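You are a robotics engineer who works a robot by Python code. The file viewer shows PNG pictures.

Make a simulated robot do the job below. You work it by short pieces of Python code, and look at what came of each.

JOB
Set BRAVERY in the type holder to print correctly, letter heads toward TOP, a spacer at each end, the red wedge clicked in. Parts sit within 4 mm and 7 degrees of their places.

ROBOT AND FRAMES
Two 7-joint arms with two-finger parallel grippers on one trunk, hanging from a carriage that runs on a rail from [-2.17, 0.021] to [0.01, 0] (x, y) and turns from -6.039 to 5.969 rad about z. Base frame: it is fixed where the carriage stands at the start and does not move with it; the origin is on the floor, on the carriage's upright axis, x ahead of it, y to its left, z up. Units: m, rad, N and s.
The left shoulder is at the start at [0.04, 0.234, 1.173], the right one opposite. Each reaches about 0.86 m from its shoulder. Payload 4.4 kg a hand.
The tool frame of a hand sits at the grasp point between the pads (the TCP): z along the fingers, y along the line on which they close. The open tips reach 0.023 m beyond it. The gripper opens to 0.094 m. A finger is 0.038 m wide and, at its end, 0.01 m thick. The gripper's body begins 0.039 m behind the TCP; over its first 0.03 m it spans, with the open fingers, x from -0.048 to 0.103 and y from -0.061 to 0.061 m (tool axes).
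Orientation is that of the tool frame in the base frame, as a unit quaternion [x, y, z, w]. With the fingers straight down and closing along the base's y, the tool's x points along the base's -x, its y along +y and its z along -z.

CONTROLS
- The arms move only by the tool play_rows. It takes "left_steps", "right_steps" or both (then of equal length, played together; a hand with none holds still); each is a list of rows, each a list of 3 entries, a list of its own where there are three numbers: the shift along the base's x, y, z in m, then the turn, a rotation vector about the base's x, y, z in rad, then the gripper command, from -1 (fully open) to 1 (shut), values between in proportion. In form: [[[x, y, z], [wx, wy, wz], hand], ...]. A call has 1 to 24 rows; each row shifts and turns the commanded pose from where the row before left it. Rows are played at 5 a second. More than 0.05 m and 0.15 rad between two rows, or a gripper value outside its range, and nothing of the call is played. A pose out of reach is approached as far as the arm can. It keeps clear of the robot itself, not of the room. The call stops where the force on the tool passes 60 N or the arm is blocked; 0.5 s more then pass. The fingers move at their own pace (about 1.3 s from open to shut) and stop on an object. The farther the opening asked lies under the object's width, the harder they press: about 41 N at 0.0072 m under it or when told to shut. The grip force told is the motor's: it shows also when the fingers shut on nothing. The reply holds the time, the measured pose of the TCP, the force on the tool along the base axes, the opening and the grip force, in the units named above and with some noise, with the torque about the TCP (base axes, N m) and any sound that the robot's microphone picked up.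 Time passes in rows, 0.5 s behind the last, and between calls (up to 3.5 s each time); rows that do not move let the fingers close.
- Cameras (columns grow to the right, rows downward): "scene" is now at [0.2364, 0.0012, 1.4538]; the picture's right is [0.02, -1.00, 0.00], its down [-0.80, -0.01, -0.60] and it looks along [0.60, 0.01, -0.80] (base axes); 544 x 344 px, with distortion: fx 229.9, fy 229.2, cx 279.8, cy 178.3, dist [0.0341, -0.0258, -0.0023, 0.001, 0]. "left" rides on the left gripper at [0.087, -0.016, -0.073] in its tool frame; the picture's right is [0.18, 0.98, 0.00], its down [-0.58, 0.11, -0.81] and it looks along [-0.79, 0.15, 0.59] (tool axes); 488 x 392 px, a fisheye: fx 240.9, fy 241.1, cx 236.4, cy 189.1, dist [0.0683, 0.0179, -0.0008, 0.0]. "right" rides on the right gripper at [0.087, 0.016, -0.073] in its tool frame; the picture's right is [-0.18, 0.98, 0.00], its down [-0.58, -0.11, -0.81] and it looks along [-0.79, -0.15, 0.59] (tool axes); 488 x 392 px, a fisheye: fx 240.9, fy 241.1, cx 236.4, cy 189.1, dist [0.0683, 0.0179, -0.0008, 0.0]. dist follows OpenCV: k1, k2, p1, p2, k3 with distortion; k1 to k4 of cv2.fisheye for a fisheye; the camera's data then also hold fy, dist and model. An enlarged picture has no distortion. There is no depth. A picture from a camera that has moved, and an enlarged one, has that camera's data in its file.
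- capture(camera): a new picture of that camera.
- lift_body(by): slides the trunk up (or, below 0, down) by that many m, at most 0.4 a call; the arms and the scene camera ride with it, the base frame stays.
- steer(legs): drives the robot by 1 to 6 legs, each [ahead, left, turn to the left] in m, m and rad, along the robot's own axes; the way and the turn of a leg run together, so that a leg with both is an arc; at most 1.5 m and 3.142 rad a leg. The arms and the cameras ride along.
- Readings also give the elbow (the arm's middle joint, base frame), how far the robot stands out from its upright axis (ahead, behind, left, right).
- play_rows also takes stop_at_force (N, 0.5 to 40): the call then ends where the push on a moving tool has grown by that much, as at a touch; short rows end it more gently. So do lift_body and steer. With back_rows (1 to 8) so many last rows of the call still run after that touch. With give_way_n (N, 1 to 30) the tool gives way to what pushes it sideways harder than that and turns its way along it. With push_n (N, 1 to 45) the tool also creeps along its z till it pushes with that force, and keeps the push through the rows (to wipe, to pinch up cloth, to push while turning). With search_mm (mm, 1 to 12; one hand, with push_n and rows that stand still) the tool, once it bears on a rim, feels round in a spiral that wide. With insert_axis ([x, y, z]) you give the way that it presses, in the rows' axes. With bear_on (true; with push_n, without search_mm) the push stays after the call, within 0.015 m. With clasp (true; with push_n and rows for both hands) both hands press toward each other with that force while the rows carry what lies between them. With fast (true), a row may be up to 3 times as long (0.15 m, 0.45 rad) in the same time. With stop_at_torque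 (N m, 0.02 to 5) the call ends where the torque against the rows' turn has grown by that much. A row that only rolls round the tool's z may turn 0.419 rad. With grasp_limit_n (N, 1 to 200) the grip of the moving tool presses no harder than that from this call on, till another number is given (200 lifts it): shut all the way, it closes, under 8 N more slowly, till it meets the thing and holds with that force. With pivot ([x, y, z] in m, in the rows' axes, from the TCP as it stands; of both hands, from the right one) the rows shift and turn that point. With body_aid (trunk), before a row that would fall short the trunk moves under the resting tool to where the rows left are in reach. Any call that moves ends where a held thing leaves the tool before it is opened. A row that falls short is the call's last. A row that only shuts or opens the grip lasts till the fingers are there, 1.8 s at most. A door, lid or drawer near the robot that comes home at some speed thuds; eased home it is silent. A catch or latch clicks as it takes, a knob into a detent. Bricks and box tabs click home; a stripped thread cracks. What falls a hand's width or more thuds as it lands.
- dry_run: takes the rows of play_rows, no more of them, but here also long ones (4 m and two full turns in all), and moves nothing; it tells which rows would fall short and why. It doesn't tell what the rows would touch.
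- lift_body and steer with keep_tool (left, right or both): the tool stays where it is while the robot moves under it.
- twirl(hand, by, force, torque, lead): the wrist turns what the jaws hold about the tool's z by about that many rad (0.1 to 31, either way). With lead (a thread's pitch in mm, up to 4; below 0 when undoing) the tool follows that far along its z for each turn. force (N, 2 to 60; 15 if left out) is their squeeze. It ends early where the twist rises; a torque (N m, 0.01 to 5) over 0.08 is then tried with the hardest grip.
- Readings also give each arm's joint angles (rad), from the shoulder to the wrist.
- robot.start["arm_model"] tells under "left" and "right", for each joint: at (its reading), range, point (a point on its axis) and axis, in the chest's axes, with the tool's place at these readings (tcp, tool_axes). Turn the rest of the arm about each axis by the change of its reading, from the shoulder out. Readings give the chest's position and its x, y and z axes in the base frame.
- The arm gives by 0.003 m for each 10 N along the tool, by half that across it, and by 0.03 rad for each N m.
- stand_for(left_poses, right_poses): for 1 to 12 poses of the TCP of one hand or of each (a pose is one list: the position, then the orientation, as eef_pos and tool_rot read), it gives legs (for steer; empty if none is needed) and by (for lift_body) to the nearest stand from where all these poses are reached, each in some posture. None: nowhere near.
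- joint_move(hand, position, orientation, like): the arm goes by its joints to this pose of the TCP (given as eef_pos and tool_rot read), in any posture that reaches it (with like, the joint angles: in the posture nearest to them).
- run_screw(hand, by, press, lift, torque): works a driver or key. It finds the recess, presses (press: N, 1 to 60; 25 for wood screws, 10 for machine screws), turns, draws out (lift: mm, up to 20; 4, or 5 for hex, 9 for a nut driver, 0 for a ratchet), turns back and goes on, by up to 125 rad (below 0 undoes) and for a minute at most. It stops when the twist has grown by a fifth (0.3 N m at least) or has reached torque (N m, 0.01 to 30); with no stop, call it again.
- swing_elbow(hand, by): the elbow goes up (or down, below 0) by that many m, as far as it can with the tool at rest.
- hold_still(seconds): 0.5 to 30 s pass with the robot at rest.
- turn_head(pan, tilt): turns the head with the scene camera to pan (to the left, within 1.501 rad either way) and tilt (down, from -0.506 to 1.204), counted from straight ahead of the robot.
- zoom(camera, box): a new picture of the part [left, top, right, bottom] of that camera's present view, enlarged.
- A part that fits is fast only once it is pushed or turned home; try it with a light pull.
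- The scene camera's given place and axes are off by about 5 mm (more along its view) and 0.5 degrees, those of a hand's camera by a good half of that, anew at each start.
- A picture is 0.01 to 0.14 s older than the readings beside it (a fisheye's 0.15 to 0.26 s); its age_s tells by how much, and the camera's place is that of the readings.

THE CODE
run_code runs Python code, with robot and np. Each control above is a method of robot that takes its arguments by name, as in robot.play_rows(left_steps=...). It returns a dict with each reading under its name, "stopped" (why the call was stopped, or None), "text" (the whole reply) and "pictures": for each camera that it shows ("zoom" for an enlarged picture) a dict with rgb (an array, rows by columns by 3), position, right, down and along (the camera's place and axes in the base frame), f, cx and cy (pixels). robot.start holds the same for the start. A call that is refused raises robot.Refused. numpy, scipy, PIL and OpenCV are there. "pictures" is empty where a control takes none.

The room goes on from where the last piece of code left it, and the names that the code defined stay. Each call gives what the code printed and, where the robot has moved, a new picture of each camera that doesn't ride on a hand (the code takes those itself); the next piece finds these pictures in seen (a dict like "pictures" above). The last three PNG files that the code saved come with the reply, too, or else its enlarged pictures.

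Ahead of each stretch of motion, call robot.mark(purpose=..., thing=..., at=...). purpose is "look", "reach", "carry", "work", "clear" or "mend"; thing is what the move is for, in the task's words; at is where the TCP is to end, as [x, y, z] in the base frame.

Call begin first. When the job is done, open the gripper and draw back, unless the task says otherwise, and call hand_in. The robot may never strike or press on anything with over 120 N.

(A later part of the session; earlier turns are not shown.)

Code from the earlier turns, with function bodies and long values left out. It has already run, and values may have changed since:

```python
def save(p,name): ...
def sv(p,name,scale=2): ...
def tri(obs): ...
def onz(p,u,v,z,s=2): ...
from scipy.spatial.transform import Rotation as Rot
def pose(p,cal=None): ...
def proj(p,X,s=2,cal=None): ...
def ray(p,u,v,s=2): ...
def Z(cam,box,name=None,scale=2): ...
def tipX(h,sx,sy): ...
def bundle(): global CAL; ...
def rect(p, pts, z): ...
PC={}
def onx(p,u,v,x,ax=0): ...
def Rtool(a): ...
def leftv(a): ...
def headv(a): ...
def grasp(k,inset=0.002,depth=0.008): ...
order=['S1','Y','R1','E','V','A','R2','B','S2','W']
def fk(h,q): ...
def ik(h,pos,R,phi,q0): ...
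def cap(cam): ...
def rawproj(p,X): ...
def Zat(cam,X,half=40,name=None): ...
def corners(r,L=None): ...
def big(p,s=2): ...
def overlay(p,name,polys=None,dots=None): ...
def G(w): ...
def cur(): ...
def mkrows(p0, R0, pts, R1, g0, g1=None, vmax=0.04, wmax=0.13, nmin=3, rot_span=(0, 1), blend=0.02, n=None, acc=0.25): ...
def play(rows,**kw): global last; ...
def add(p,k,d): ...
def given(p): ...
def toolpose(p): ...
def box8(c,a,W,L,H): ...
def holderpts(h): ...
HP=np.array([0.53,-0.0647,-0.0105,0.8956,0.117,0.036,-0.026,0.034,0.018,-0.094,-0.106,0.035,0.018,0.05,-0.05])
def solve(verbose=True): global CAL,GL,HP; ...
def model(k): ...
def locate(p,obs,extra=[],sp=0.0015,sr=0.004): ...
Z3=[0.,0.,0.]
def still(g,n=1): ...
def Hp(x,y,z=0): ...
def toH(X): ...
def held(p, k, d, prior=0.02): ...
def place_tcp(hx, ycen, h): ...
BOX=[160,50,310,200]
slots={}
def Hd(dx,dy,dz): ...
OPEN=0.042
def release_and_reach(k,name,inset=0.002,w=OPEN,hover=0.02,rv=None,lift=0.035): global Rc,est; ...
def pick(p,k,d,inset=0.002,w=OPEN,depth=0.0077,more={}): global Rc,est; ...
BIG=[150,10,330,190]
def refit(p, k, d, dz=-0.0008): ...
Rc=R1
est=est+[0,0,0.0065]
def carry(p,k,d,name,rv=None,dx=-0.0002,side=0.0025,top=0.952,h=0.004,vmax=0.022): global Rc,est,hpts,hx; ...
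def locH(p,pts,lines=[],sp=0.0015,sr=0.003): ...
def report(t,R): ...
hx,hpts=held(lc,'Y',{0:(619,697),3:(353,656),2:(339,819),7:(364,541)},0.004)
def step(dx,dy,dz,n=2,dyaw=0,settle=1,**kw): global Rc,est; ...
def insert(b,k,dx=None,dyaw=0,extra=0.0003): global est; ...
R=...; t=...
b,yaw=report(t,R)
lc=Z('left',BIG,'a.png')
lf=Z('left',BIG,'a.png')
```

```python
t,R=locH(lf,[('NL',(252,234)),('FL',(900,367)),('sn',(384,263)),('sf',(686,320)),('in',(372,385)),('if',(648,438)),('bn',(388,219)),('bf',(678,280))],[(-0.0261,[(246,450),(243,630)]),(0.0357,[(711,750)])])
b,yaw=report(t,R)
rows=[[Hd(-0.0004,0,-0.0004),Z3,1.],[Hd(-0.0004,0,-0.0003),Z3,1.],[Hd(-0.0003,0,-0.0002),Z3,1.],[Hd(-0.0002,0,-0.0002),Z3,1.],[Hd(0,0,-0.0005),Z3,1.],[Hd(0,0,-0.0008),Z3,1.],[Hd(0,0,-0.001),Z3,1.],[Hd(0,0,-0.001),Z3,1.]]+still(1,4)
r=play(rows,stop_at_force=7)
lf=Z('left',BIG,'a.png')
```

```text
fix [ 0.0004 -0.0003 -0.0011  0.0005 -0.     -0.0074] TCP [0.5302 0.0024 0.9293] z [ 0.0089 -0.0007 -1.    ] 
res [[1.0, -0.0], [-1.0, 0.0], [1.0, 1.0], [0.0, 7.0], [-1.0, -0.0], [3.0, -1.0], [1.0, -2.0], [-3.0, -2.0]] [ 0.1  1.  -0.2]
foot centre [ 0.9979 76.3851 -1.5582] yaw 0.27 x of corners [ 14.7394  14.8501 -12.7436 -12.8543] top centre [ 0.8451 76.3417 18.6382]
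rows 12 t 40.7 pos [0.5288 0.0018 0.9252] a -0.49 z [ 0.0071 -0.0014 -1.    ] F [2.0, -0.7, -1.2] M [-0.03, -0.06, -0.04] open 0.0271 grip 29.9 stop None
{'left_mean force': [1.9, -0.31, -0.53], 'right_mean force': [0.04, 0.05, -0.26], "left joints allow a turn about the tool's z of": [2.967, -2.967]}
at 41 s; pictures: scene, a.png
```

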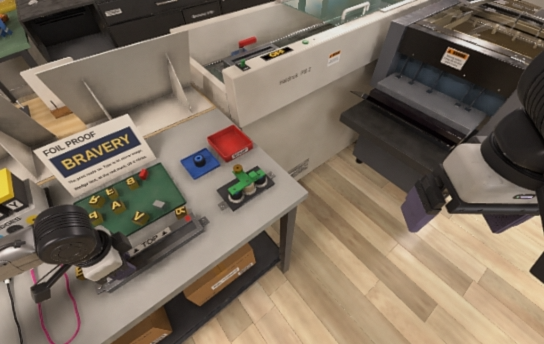

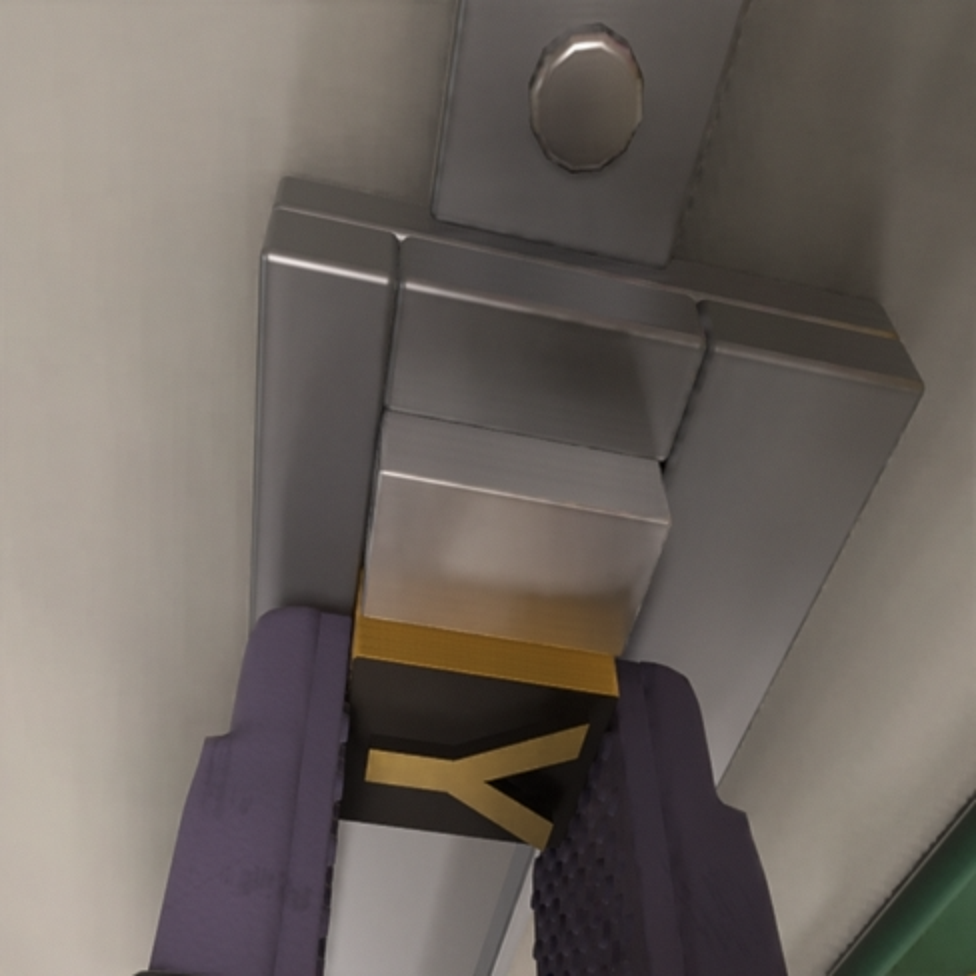

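```python
t,R=locH(lf,[('NL',(261,254)),('FL',(925,387)),('sn',(397,283)),('sf',(707,342)),('in',(385,406)),('if',(666,460)),('bn',(401,237)),('bf',(699,298))],[(-0.0261,[(255,450),(251,620)]),(0.0357,[(719,785)])])
b,yaw=report(t,R)
step(0.0004,float(np.clip(slots['Y']-b[1],-0.001,0.001)),-0.0042,n=4,settle=3,stop_at_force=5)
lf=Z('left',BIG,'a.png')
```

```text
fix [-0.0004 -0.0002 -0.0008  0.0003 -0.0001 -0.0055] TCP [0.5289 0.0021 0.9251] z [ 0.0089 -0.0024 -1.    ] 
res [[2.0, -0.0], [-1.0, 1.0], [1.0, 1.0], [-0.0, 5.0], [-2.0, 0.0], [3.0, -1.0], [1.0, -3.0], [-4.0, -2.0]] [ 0.   0.7 -0.3]
foot centre [-0.3307 76.0955 -5.7676] yaw 0.21 x of corners [ 13.4217  13.5106 -14.0832 -14.1721] top centre [-0.4827 76.0875 14.4289]
rows 7 t 42.3 pos [0.5294 0.0031 0.9212] a -0.41 z [ 0.0042 -0.0014 -1.    ] F [-0.4, 0.0, 0.1] M [-0.02, 0.06, 0.01] open 0.0271 grip 29.7 stop None
{'left_mean force': [-0.01, -0.64, 0.95], 'right_mean force': [-0.17, 0.39, -0.33], "left joints allow a turn about the tool's z of": [2.967, -2.967]}
at 42 s; pictures: scene, a.png
```

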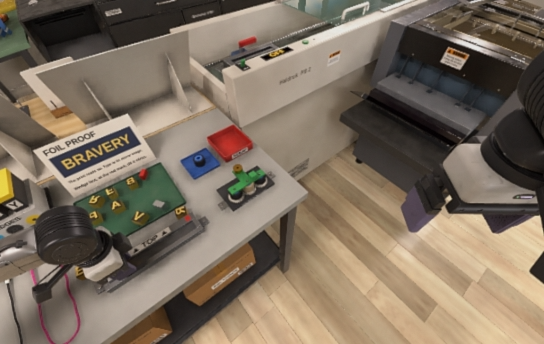

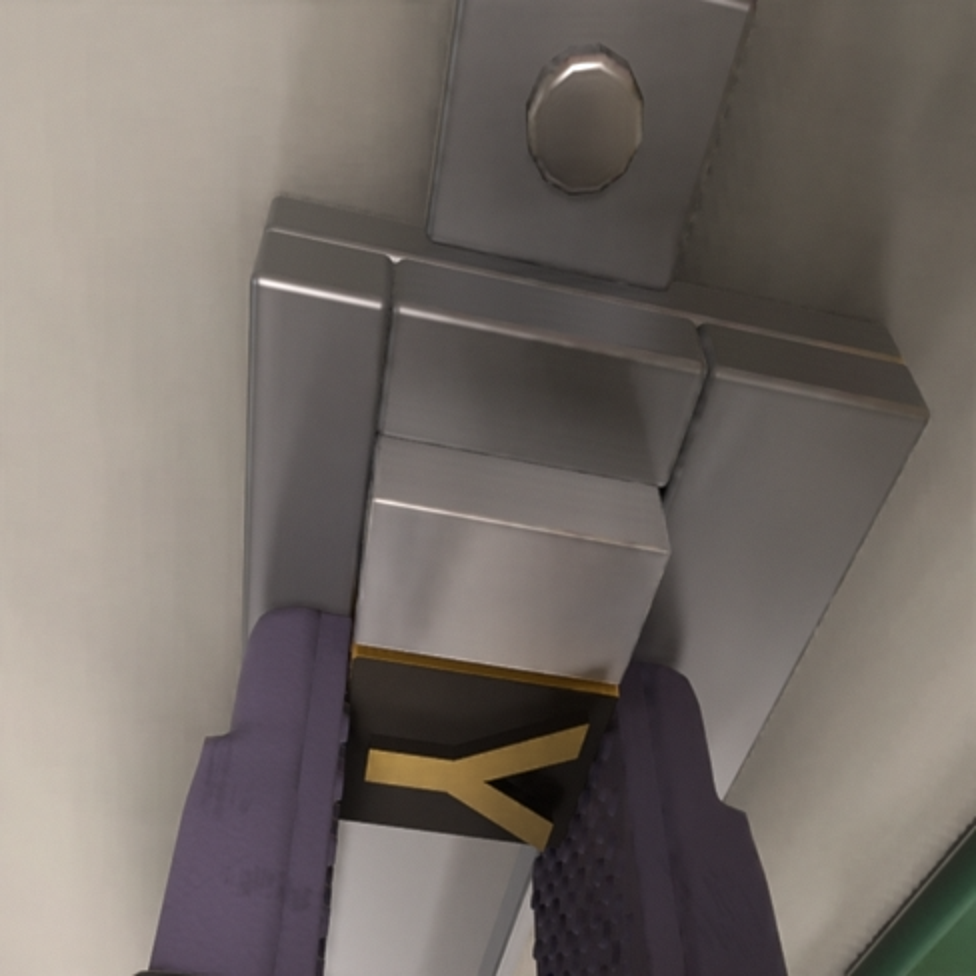

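```python
def clearance(k,w,inset,th=0.011):
    g=grasp(k,inset); a=PC[k]['a']
    pts=np.array([g+leftv(a)*x+headv(a)*s*(w/2+y) for s in (1,-1) for x in np.linspace(-0.019,0.019,39) for y in np.linspace(0.014-w/2,th,15)])
    out={}
    for j,r in PC.items():
        if j==k: continue
        d=pts-r['c']; e=np.stack([np.abs(d@headv(r['a']))-0.014,np.abs(d@leftv(r['a']))-r['W']/2],1); m=np.linalg.norm(np.maximum(e,0),axis=1).min()
        if m<0.015: out[j]=round(m*1e3,1)
    q=toH(pts); e=np.stack([q[:,0]-0.036,np.abs(q[:,1])-0.117],1); m=np.linalg.norm(np.maximum(e,0),axis=1).min()
    if m<0.015: out['H']=round(m*1e3,1)
    return out
PC['Y'].update(c=Hp(0,slots['Y'],0.010),a=HP[2])
for k in order[2:]: print(k,clearance(k,0.038,0.002),clearance(k,0.042,0.002))
def release_and_reach(k,name,inset=0.002,w=OPEN,hover=0.02,rv=None,top=0.953):
    global est,Rc
    robot.mark(purpose='clear',thing=name[0],at=[float(v) for v in est+[0,0,0.02]])
    play(still(G(w),1))
    est=0.5*(est+cur()[0]-[0,0,0.0003]) if np.linalg.norm(est-cur()[0])<0.002 else cur()[0]
    g=grasp(k,inset); tgt=g+[0,0,hover]
    robot.mark(purpose='reach',thing=name[1],at=[float(v) for v in g])
    R1=Rtool(PC[k]['a']); Ltot=(top-est[2])+np.linalg.norm((tgt-est)[:2])+top-tgt[2]
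    rows=mkrows(est,Rc,[np.array([est[0],est[1],top]),np.array([tgt[0],tgt[1],top]),tgt],R1 if rv is None else rv,G(w),vmax=0.035,wmax=0.148,rot_span=(0.014/Ltot,1),acc=0.2,blend=0.016)
    rows+=still(G(w),3)
    for i in range(0,len(rows),24):
        d=robot.dry_run(left_steps=rows[i:i+24])['text']; assert 'every row' in d,d
        r=play(rows[i:i+24]); assert not r['stopped']
    est=tgt; Rc=R1; print('aim',tgt)
release_and_reach('R1',('letter Y','letter R'),inset=0.0025,w=0.038)
la=Z('left',BOX); overlay(la,'a.png')
s5=Zat('scene',Hp(0,0.07,0.005),30); overlay(s5,'b.png',[],model('Y')[:4])
```

```text
R1 {'F': np.float64(3.2), 'P': np.float64(9.6)} {'F': np.float64(1.9), 'P': np.float64(8.1)}
E {} {}
V {'S2': np.float64(10.7)} {'S2': np.float64(8.7)}
A {'F': np.float64(12.0)} {'F': np.float64(10.0)}
R2 {'S2': np.float64(11.4), 'H': np.float64(2.7)} {'S2': np.float64(10.0), 'H': np.float64(2.7)}
B {'W': np.float64(1.8)} {'W': np.float64(1.8)}
S2 {} {}
W {'B': np.float64(6.3)} {'B': np.float64(5.1)}
rows 1 t 43.1 pos [0.5294 0.0021 0.9207] a -0.40 z [ 0.0042  0.0014 -1.    ] F [0.4, 1.0, 0.9] M [0.03, -0.02, -0.04] open 0.0382 grip 0.1 stop None
{'left_mean force': [0.16, 0.19, 1.17], 'right_mean force': [-0.09, 0.03, -0.01], "left joints allow a turn about the tool's z of": [2.967, -2.967]}
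rows 24 t 48.0 pos [0.7668 0.0092 0.9391] a -223.59 z [-0.0011 -0.0026 -1.    ] F [-0.2, -0.2, 0.3] M [0.01, 0.03, -0.02] open 0.0382 grip 0.1 stop None
{'left_mean force': [0.41, -0.21, -0.01], 'right_mean force': [-0.7, -0.24, 0.08], "left joints allow a turn about the tool's z of": [4.712, -1.222]}
rows 1 t 48.3 pos [0.7668 0.0092 0.9392] a -223.69 z [-0.0018 -0.0008 -1.    ] F [0.5, 1.1, -1.5] M [0.02, -0.01, -0.03] open 0.0382 grip 0.0 stop None
{'left_mean force': [-0.33, 0.23, 0.56], 'right_mean force': [0.31, -0.13, 0.25], "left joints allow a turn about the tool's z of": [4.712, -1.222]}
aim [0.7686 0.0081 0.9382]
at 48 s; pictures: scene, a.png, b.png
```

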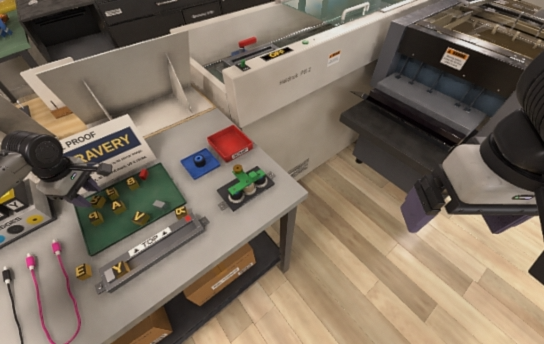

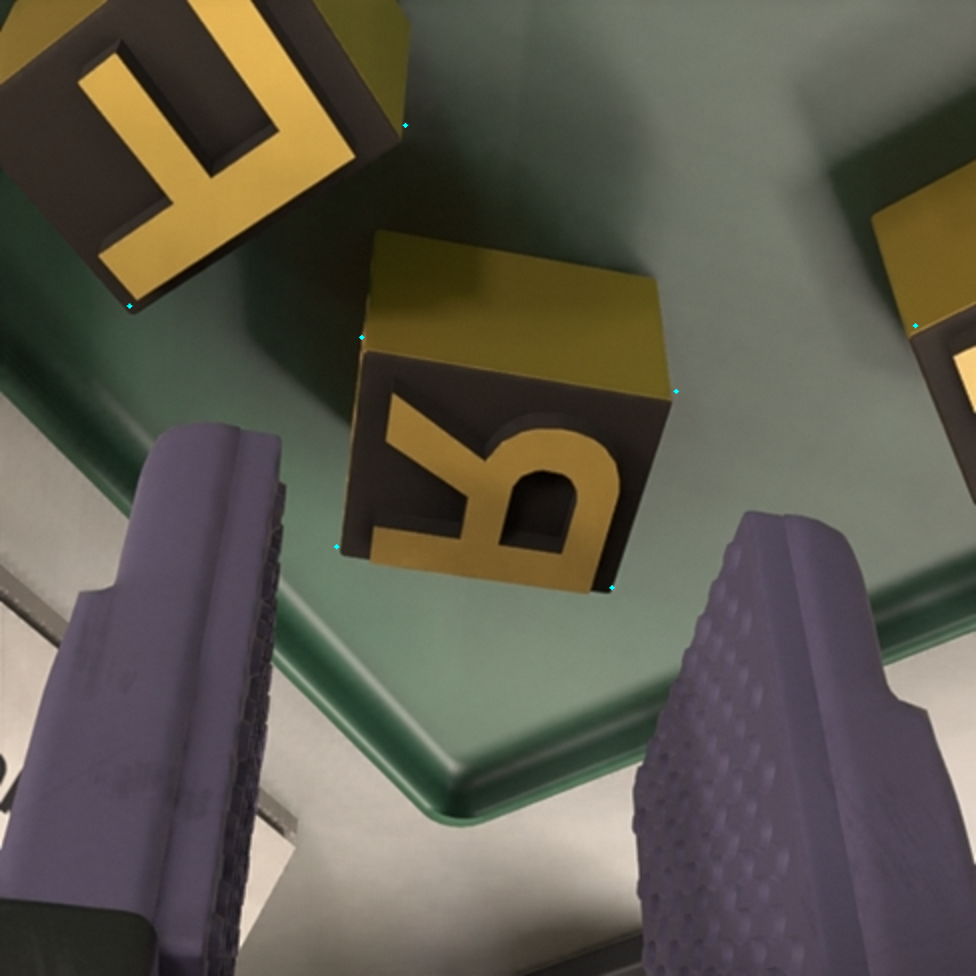

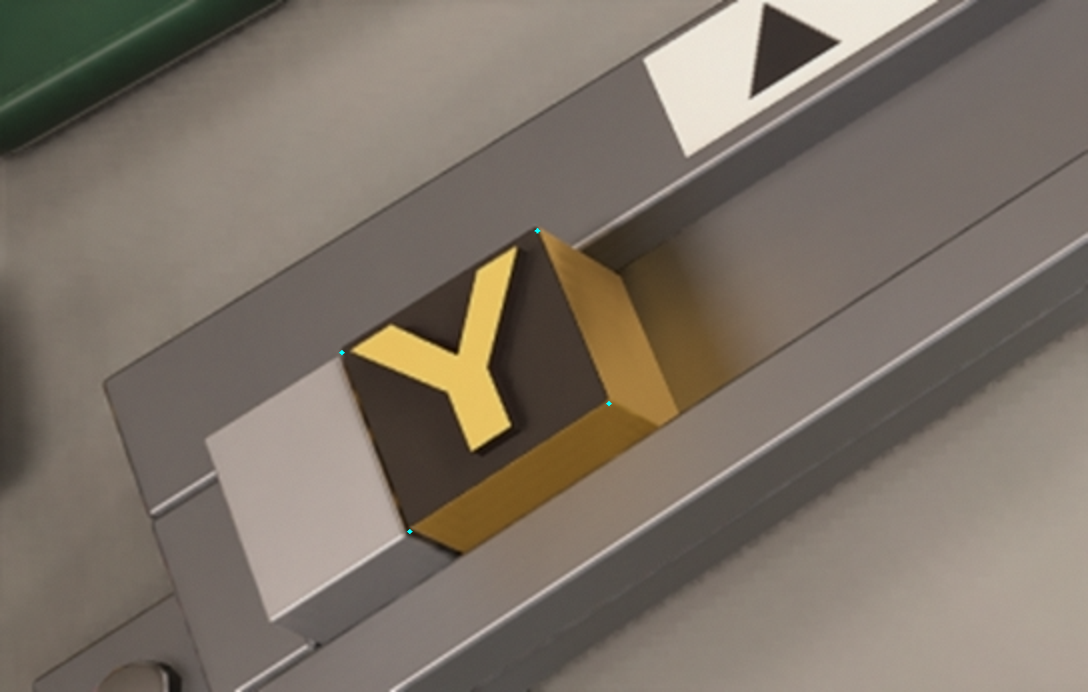

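```python
def pick(p,k,d,inset=0.002,w=OPEN,depth=0.0086,more={},extra=[]):
    global est,Rc
    t,R=locate(p,{k:d,**more},extra); g=grasp(k,inset,depth); dl=g-t
    print('delta',dl)
    assert np.linalg.norm(dl[:2])<0.004
    rows=mkrows(est,Rc,[est+dl*[1,1,0.35],est+dl],Rc,G(w),vmax=0.007,blend=0.004)+still(G(w),1)+still(1,1)
    play(rows,grasp_limit_n=32); est=0.5*(est+dl+g)
    return Z('left',BOX,'a.png')
lb=pick(la,'R1',{0:(673,402),1:(610,594),2:(340,555),3:(364,349),4:(656,278),7:(376,229)},inset=0.0025,w=0.038,more={'F':{1:(403,138),2:(134,314)},'P':{1:(909,337)}})
```

```text
fix [-0.0007 -0.0008  0.0003 -0.0013 -0.0003  0.0004] res 4.5 TCP [0.7677 0.0071 0.938 ] a -223.73 z [-0.0038 -0.0021 -1.    ]
delta [ 0.0009  0.001  -0.0204]
rows 6 t 50.5 pos [0.7682 0.0098 0.9189] a -223.69 z [-0.0018 -0.0008 -1.    ] F [0.1, 0.2, 0.4] M [-0.01, 0.0, 0.0] open 0.0274 grip 32.2 stop None
{'left_mean force': [-0.03, -0.1, 0.12], 'right_mean force': [0.12, -0.06, -0.22], "left joints allow a turn about the tool's z of": [4.712, -1.222]}
at 51 s; pictures: scene, a.png
```

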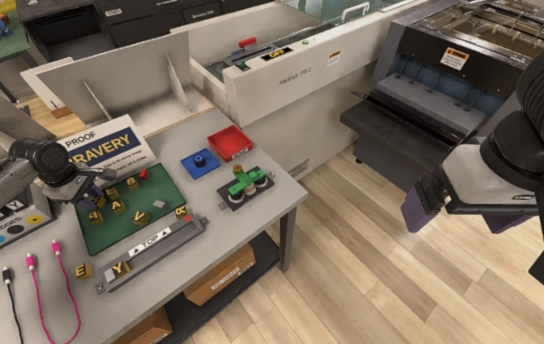

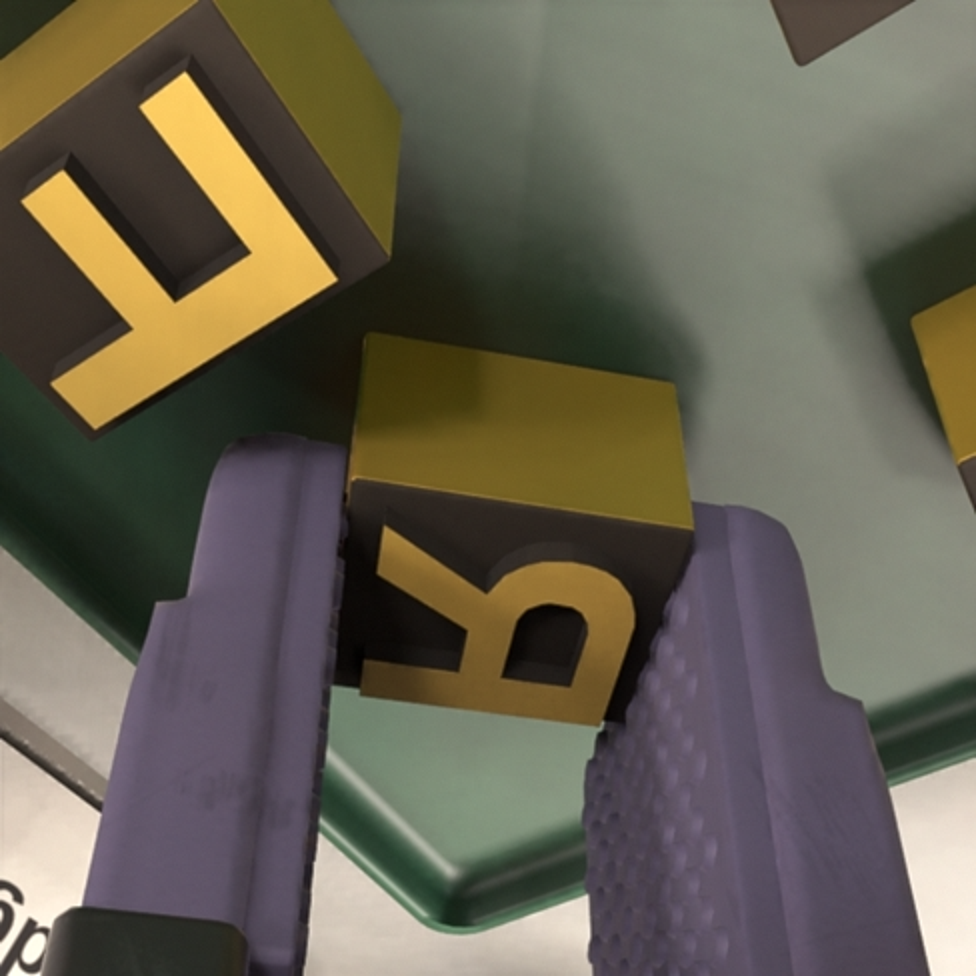

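```python
TILT=0.06
def Rplace(th): return Rot.from_rotvec(-th*leftv(HP[2]))*Rtool(HP[2])
def edge_tcp(x,y,z,th):
    e=(hpts[6]+hpts[7])/2
    return Hp(x,y,z)-Rplace(th).apply(e)
def carry(p,k,d,name,ccw=None,side=0.002,top=0.952,h=0.003,vmax=0.024):
    global est,Rc,hx,hpts
    hx,hpts=held(p,k,d,0.003)
    tgt=edge_tcp(-0.0126,slots[k]-side,h,TILT)
    robot.mark(purpose='carry',thing=name,at=[float(v) for v in place_tcp(hx,slots[k],-0.01)])
    Ltot=(top-est[2])+np.linalg.norm((tgt-est)[:2])+top-tgt[2]
    rows=mkrows(est,Rc,[np.array([est[0],est[1],top]),np.array([tgt[0],tgt[1],top+0.003]),tgt],Rplace(TILT),1,vmax=vmax,wmax=0.148,rot_span=(0.022/Ltot,1-0.008/Ltot),acc=0.25,blend=0.012)+still(1,4)
    print('turn',np.sum([q[1] for q in rows],0))
    for i in range(0,len(rows),24):
        dd=robot.dry_run(left_steps=rows[i:i+24])['text']; assert 'every row' in dd,dd
        r=play(rows[i:i+24])
        if r['stopped']: break
    est=tgt; Rc=Rplace(TILT); print('aim',tgt)
    if r['stopped']: est,Rc=cur()
    return Z('left',BIG,'a.png')
lc=carry(lb,'R1',{0:(695,531),3:(352,478),2:(332,684),4:(676,383),7:(366,331)},'letter R')
```

```text
held R1 [ 0.0097  0.0002  0.0157  0.0017  0.0022 -0.0041] res 3.4
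turn [ 0.0713 -0.0292 -2.39  ]
rows 24 t 55.8 pos [ 0.5279 -0.0214  0.9381] a -0.24 z [ 0.0608  0.0013 -0.9981] F [0.3, -1.4, -1.0] M [-0.01, 0.02, 0.01] open 0.0273 grip 32.3 stop None
{"left joints allow a turn about the tool's z of": [3.142, -2.793]}
rows 5 t 56.9 pos [ 0.5274 -0.0231  0.9381] a -0.24 z [ 0.0608  0.0013 -0.9981] F [-0.4, -0.9, -1.3] M [-0.05, 0.02, 0.0] open 0.0273 grip 32.2 stop None
{'left_mean force': [0.15, 0.01, -1.03], 'right_mean force': [-0.13, 0.09, 0.14], "left joints allow a turn about the tool's z of": [3.142, -2.793]}
aim [ 0.5282 -0.0238  0.9363]
at 57 s; pictures: scene, a.png
```

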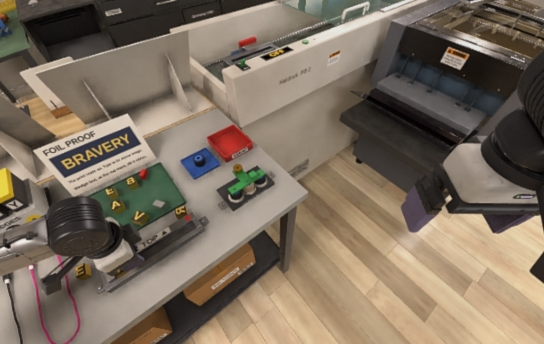

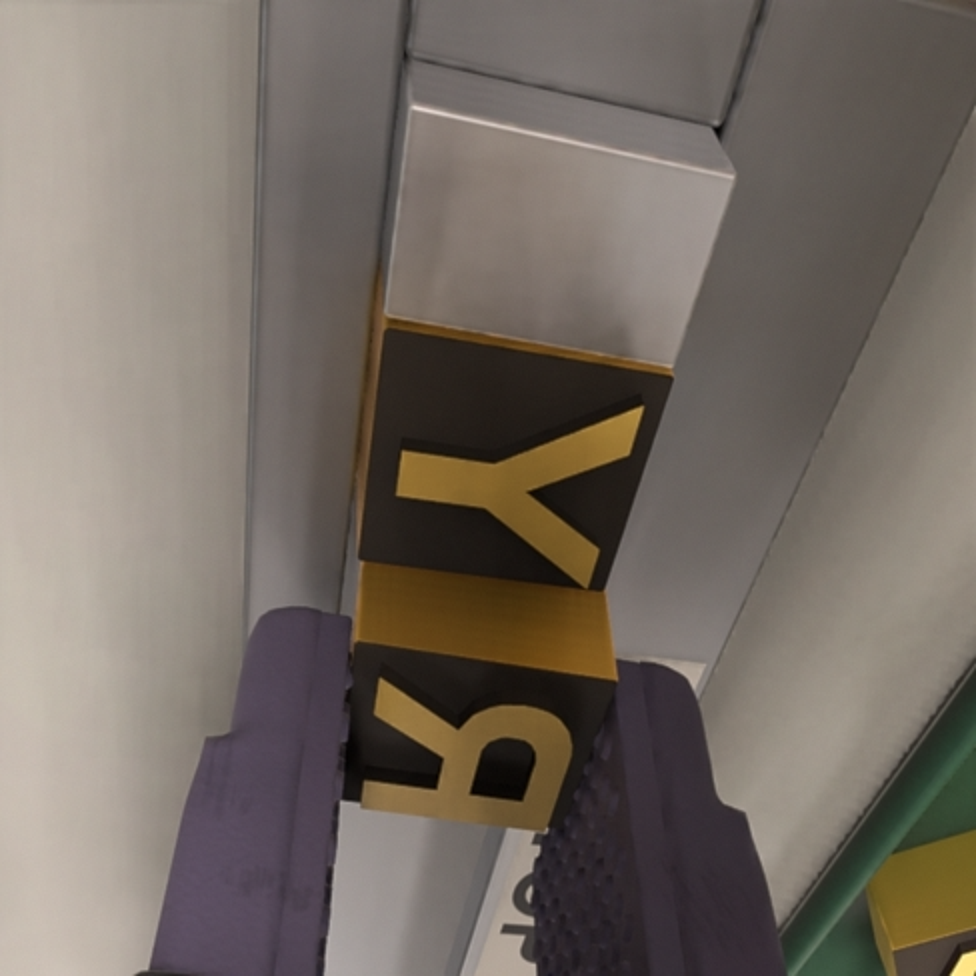

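```python
from scipy.ndimage import gaussian_filter, map_coordinates
def snap(p,xl,sign,vr=(30,590),win=22):
    g=gaussian_filter(big(p).astype(float).mean(2),1.5); out=[]
    ys=np.linspace(-0.112,0.112,225); uv=proj(p,np.array([Hp(xl,y) for y in ys]))
    t,R=pose(p); ok=(np.array([Hp(xl,y) for y in ys])-t)@R[:,2]>0.02
    for (u,v),o in zip(uv,ok):
        if not(o and vr[0]<v<vr[1] and win<u<975-win): continue
        us=np.arange(u-win,u+win,0.25); d=sign*np.gradient(map_coordinates(g,[np.full_like(us,v),us],order=3,prefilter=False)); i=d.argmax()
        if d[i]>0.6 and 3<i<len(us)-4: out.append((us[i],v))
    out=np.array(out); keep=np.ones(len(out),bool)
    for _ in range(4):
        c=np.polyfit(out[keep,1],out[keep,0],1); e=np.abs(np.polyval(c,out[:,1])-out[:,0]); keep=e<max(1.0,2.5*np.median(e))
    vs=np.linspace(out[keep,1].min(),out[keep,1].max(),3); return [(np.polyval(c,v),v) for v in vs]
def gauge(p,pts,prev=None):
    p.pop('fix',None)
    L=[(-0.0261,snap(p,-0.0261,-1)),(0.0357,snap(p,0.0357,1,(30,640)))]; print([np.round(l[1]).tolist() for l in L])
    t,R=locH(p,pts,L); b,yaw=report(t,R)
    e=toH(R.apply((hpts[6]+hpts[7])/2)+t)+[0,0,0.0012]
    pr,Rr=cur(); e2=toH(Rr.apply((hpts[6]+hpts[7])/2)+pr)-[0,0,0.0002]
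    print('near edge by picture',e*1e3,'by readings',e2*1e3)
    if prev: print('neighbour',[toH(onz(p,*uv,HP[3]+0.0095))*1e3 for uv in prev])
    e[2]=(e[2]+e2[2])/2
    return e,yaw
hx,hpts=held(lc,'R1',{0:(618,681),3:(355,641),2:(340,799)},0.003)
e,yaw=gauge(lc,[('in',(408,55)),('if',(720,130)),(holderpts(HP)[8],(708,663))],[(358,559),(604,591)])
```

```text
held R1 [ 0.0092  0.0003  0.0162  0.0001  0.0003 -0.003 ] res 2.3
[[[258.0, 39.0], [250.0, 313.0], [243.0, 586.0]], [[952.0, 154.0], [841.0, 395.0], [730.0, 637.0]]]
fix [ 0.      0.0007 -0.0007  0.0003  0.     -0.003 ] TCP [ 0.5284 -0.0216  0.9361] z [ 0.0618  0.0029 -0.9981] 
res [[-4.0, 0.0], [4.0, -2.0], [-3.0, 5.0]] [-0.6 -0.4 -0.2 -0.1  0.1  0.5]
foot centre [ 1.5307 53.0904  3.0677] yaw 0.42 x of corners [ 15.2162  15.3868 -12.1548 -12.3254] top centre [ 0.2861 53.0091 23.2263]
near edge by picture [-12.2401  52.99     3.4172] by readings [-13.3174  51.3632   3.9814]
neighbour [array([-13.5787,  65.1752,   9.5   ]), array([14.2362, 65.3742,  9.5   ])]
at 57 s; pictures: none, as the robot has not moved
```

```python
def insert(e,yaw,k,ytarget=None,zend=-0.0100,force=8):
    global est,Rc
    yt=slots[k] if ytarget is None else ytarget
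    y0=min(e[1],yt-0.0005)
    assert abs(e[0]+0.0126)<0.002 and abs(yt-e[1])<0.004 and 0.001<e[2]<0.006
    W=[(e[0],e[1],e[2],1),((e[0]-0.0129)/2 if e[0]>-0.0129 else -0.0129,y0,(e[2]+0.0002)/2,1),(-0.0129,y0,0.0002,1),(-0.0131,y0,-0.001,1),(-0.014,y0,-0.0014,1),(-0.0147,y0,-0.0018,1),(-0.0147,y0,-0.0028,1),(-0.0146,y0,-0.0042,1)]
    for f in (0.25,0.5,0.75,1): W.append((-0.0146+0.0006*min(1,f*1.5),y0+(yt-y0)*f,-0.0042+(zend+0.0042)*f,max(0,1-f/0.75)))
    T=np.array([edge_tcp(x,y,z,TILT*q) for x,y,z,q in W]); rows=[]
    for i in range(len(W)-1):
        rv=-(W[i+1][3]-W[i][3])*TILT*leftv(HP[2])+np.array([0,0,-np.radians(yaw)*0.7 if i==0 else 0])
        rows.append([[float(v) for v in T[i+1]-T[i]],[float(v) for v in rv],1.])
    r=play(rows+still(1,4),stop_at_force=force)
    est=est+T[-1]-T[0]; Rc=Rot.from_rotvec([0,0,-np.radians(yaw)*0.35])*Rplace(0)
    if r['stopped']: est,Rc=cur()
    print('seat reading z expected %.4f'%(0.9072+hx[2]))
    return Z('left',BIG,'a.png')
lf=insert(e,yaw,'R1')
```

```text
rows 15 t 60.1 pos [ 0.5287 -0.0227  0.925 ] a -0.81 z [ 0.0043  0.0014 -1.    ] F [0.9, 0.1, 0.2] M [0.0, 0.01, 0.0] open 0.0273 grip 31.6 stop None
{'left_mean force': [0.09, 0.05, 0.53], 'right_mean force': [-0.2, 0.27, 0.2], "left joints allow a turn about the tool's z of": [2.967, -2.967]}
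seat reading z expected 0.9234
at 60 s; pictures: scene, a.png
```

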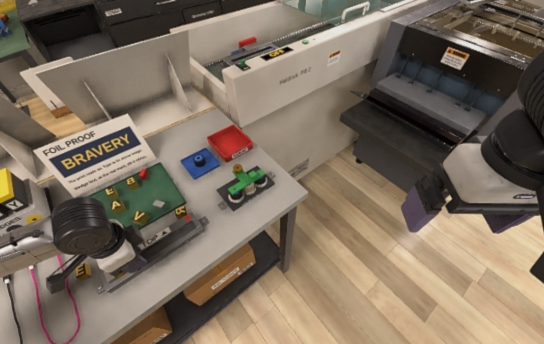

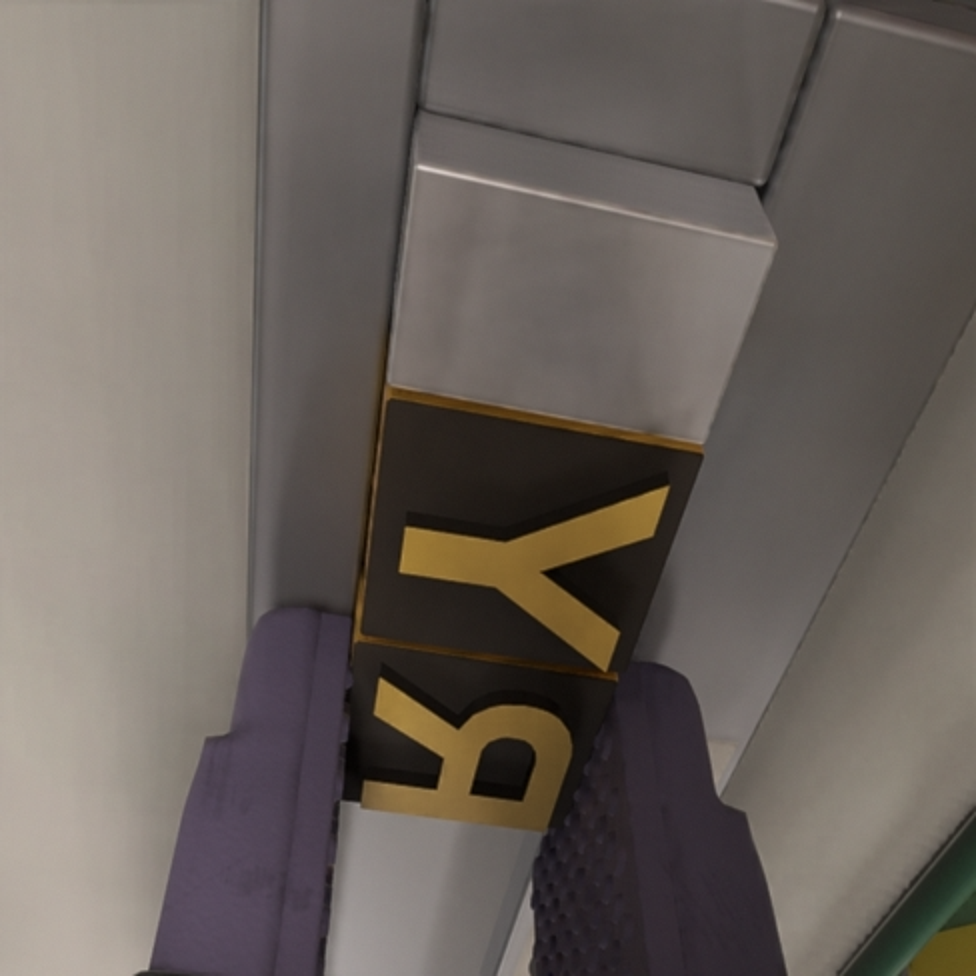

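```python
PC['R1'].update(c=Hp(0,slots['R1'],0.010),a=HP[2])
w=OPEN
g=grasp('E'); tgt=g+[0,0,0.02]; R1=Rtool(PC['E']['a'])
est=0.5*(est+cur()[0]-[0,0,0.0003])
rv=(R1*Rc.inv()).as_rotvec(); print(rv)
up=[[[0.,0.,d],Z3,G(w)] for d in (0.003,0.006,0.007)]
p1=est+[0,0,0.016]
rows=up+mkrows(p1,Rc,[np.array([p1[0],p1[1],0.955]),np.array([tgt[0],tgt[1],0.955]),tgt],np.zeros(3),G(w),n=21,acc=0.02,blend=0.016)
wts=np.ones(21); wts[0]=wts[-1]=0.6; wts/=wts.sum()
for q,f in zip(rows[3:],wts): q[1]=[float(v) for v in rv*f]
print(np.linalg.norm(rv)*wts.max())
d=robot.dry_run(left_steps=rows)['text']; print(d); assert 'every row' in d
robot.mark(purpose='clear',thing='letter R',at=[float(v) for v in est+[0,0,0.02]])
play(still(G(w),1))
robot.mark(purpose='reach',thing='letter E',at=[float(v) for v in g])
play(rows); play(still(G(w),2)); est=tgt; Rc=R1; print(tgt)
la=Z('left',BOX); overlay(la,'a.png')
```

```text
[0.     0.     3.0156]
0.14928588808408857
every row is in reach
rows 1 t 61.1 pos [ 0.5292 -0.0205  0.9233] a -0.81 z [ 0.0043  0.0014 -1.    ] F [0.2, -0.5, 0.9] M [0.03, 0.01, 0.04] open 0.0421 grip 0.1 stop None
{'left_mean force': [0.4, -0.14, 0.62], 'right_mean force': [0.07, 0.04, 0.04], "left joints allow a turn about the tool's z of": [2.967, -2.967]}
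rows 24 t 66.3 pos [0.5861 0.095  0.9349] a -188.11 z [-0.0002 -0.0028 -1.    ] F [0.0, -0.1, -0.2] M [0.0, 0.0, -0.02] open 0.0421 grip 0.1 stop None
{"left joints allow a turn about the tool's z of": [5.585, -0.175]}
rows 2 t 66.8 pos [0.586  0.0947 0.9352] a -188.35 z [ 0.0011 -0.0043 -1.    ] F [-0.2, -0.7, 0.0] M [-0.02, 0.0, 0.03] open 0.0421 grip 0.0 stop None
{'left_mean force': [-0.1, -0.03, 0.02], 'right_mean force': [0.06, 0.36, -0.63], "left joints allow a turn about the tool's z of": [5.585, -0.175]}
[0.5875 0.0928 0.9346]
at 67 s; pictures: scene, a.png
```

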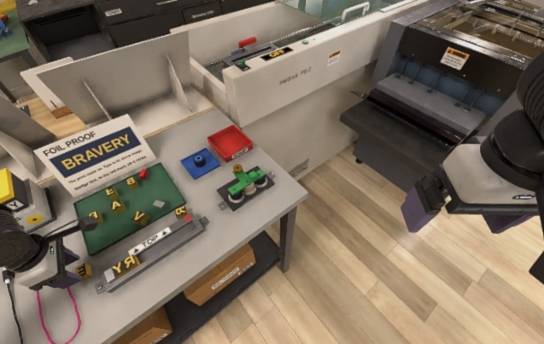

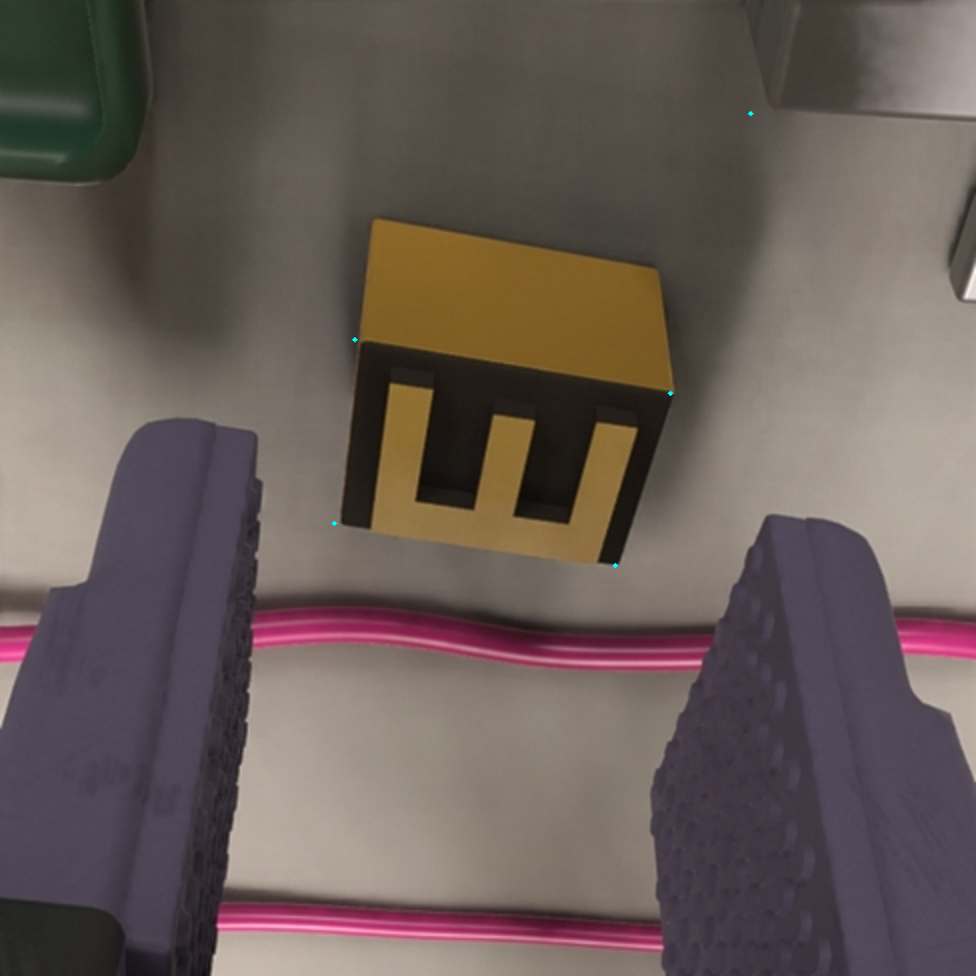

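```python
lb=pick(la,'E',{0:(674,392),1:(620,567),2:(340,525),3:(361,340),4:(657,268),7:(374,218)},depth=0.0088)
```

```text
fix [ 0.0004  0.0005 -0.001   0.0008  0.0012 -0.0027] res 1.7 TCP [0.5873 0.0935 0.933 ] a -188.46 z [-0.0011 -0.0007 -1.    ]
delta [ 0.0002 -0.0008 -0.0192]
rows 6 t 68.9 pos [0.5861 0.0965 0.9143] a -188.35 z [ 0.0039 -0.0045 -1.    ] F [-0.4, -0.4, 0.4] M [0.05, -0.01, -0.01] open 0.0271 grip 31.9 stop None
{'left_mean force': [0.25, -0.11, -0.11], 'right_mean force': [-0.02, 0.24, 0.0], "left joints allow a turn about the tool's z of": [5.585, -0.175]}
at 69 s; pictures: scene, a.png
```

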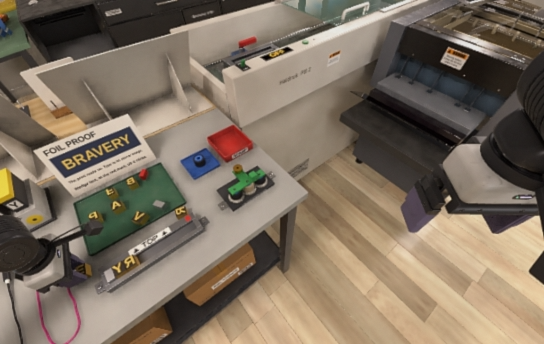

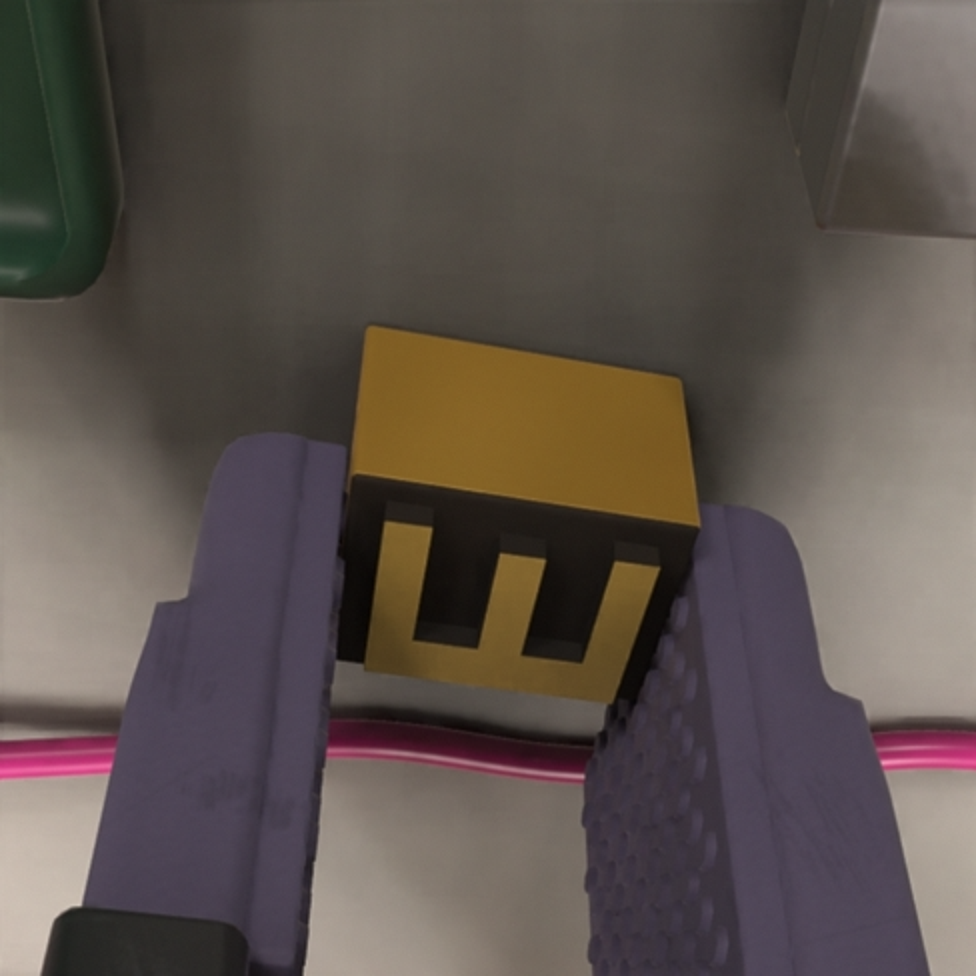

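```python
hx,hpts=held(lb,'E',{0:(701,527),3:(353,473),2:(335,660),4:(682,378),7:(367,324)},0.003)
tgt=edge_tcp(-0.0126,slots['E']-0.003,0.003,TILT)
robot.mark(purpose='carry',thing='letter E',at=[float(v) for v in place_tcp(hx,slots['E'],-0.01)])
rv=(Rplace(0)*Rc.inv()).as_rotvec(); print(rv)
up=[[[0.,0.,d],Z3,1.] for d in (0.002,0.005,0.008)]
p1=est+[0,0,0.015]; p2=np.array([tgt[0],tgt[1],0.951])
rows=up+mkrows(p1,Rc,[np.array([p1[0],p1[1],0.958]),np.array([tgt[0],tgt[1],0.958]),p2],np.zeros(3),1,n=21,acc=0.02,blend=0.016)
for q,f in zip(rows[3:],wts): q[1]=[float(v) for v in rv*f]
d=robot.dry_run(left_steps=rows)['text']; print(d); assert 'every row' in d
r=play(rows); assert not r['stopped']
r=play(mkrows(p2,Rplace(0),[tgt],Rplace(TILT),1,vmax=0.007)+still(1,4)); est=tgt; Rc=Rplace(TILT); print(tgt)
lc=Z('left',BIG,'a.png')
```

```text
held E [ 0.0128  0.0001  0.0142  0.0018  0.0011 -0.0039] res 3.4
[ 0.     0.    -3.013]
every row is in reach
rows 24 t 74.2 pos [ 0.5275 -0.0484  0.9518] a -0.81 z [ 0.0014 -0.0043 -1.    ] F [0.1, -0.3, -1.5] M [-0.02, 0.01, 0.02] open 0.0269 grip 31.7 stop None
{"left joints allow a turn about the tool's z of": [2.967, -2.793]}
rows 7 t 75.6 pos [ 0.5275 -0.0484  0.9343] a -0.90 z [ 0.0593 -0.0061 -0.9982] F [-0.3, -0.2, 0.6] M [0.01, 0.0, 0.02] open 0.0269 grip 31.5 stop None
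{'left_mean force': [-0.15, 0.06, -1.25], 'right_mean force': [-0.02, 0.04, 0.01], "left joints allow a turn about the tool's z of": [3.142, -2.793]}
[ 0.528  -0.0496  0.9349]
at 76 s; pictures: scene, a.png
```

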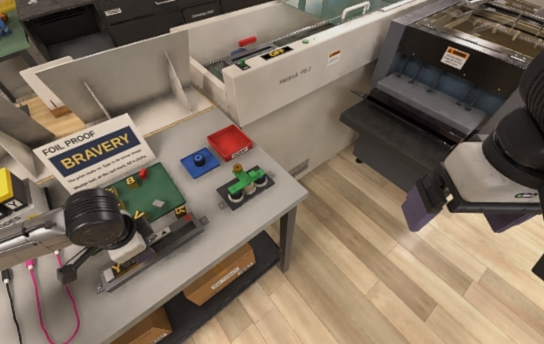

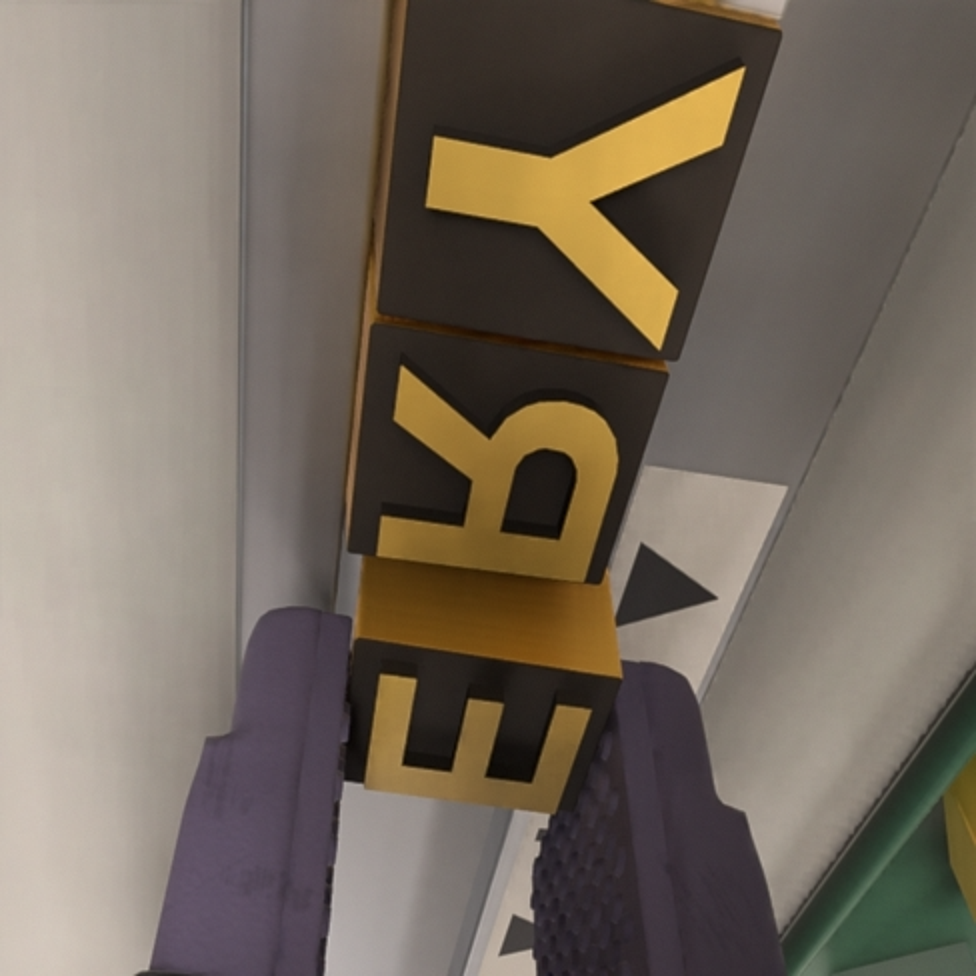

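```python
HM=holderpts(HP)
e,yaw=gauge(lc,[(HM[8],(788,486)),(HM[11],(648,465))],[(348,552),(600,585)])
def nb(p,uvs): return np.mean([toH(onz(p,*uv,HP[3]+0.0095))[1] for uv in uvs])
yn=nb(lc,[(348,552),(600,585)]); yt=yn-0.0007-PC['E']['W']/2; print('target',yt,slots['E'])
assert abs(yt-slots['E'])<0.0015 and e[1]<yt+0.0003
lf=insert(e,yaw,'E',yt)
```

```text
[[[240.0, 39.0], [237.0, 312.0], [235.0, 584.0]], [[967.0, 121.0], [850.0, 380.0], [733.0, 638.0]]]
fix [-0.0004 -0.0007 -0.0019  0.0006  0.0002 -0.0035] TCP [ 0.5287 -0.0481  0.9338] z [ 0.062  -0.0028 -0.9981] 
res [[2.0, 0.0], [-2.0, -0.0]] [-0.3 -0.1  0.1 -0.3  0.1  0.5]
foot centre [ 2.0149 30.0157  2.6841] yaw -0.07 x of corners [ 15.7992  15.7753 -11.7694 -11.7455] top centre [ 0.7992 30.0323 22.8445]
near edge by picture [-11.7575  30.0318   3.0536] by readings [-13.1314  29.5205   2.1858]
neighbour [array([-13.9568,  40.9939,   9.5   ]), array([13.6583, 40.9216,  9.5   ])]
target 0.03046044064963071 0.03152632034643221
rows 15 t 78.8 pos [ 0.5287 -0.0483  0.9222] a -0.81 z [-0.0014  0.0014 -1.    ] F [0.8, -0.1, 1.4] M [0.0, 0.03, 0.01] open 0.0269 grip 31.3 stop None
{'left_mean force': [0.3, 0.12, 1.07], 'right_mean force': [-0.07, 0.17, 0.04], "left joints allow a turn about the tool's z of": [3.142, -2.793]}
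seat reading z expected 0.9214
at 79 s; pictures: scene, a.png
```

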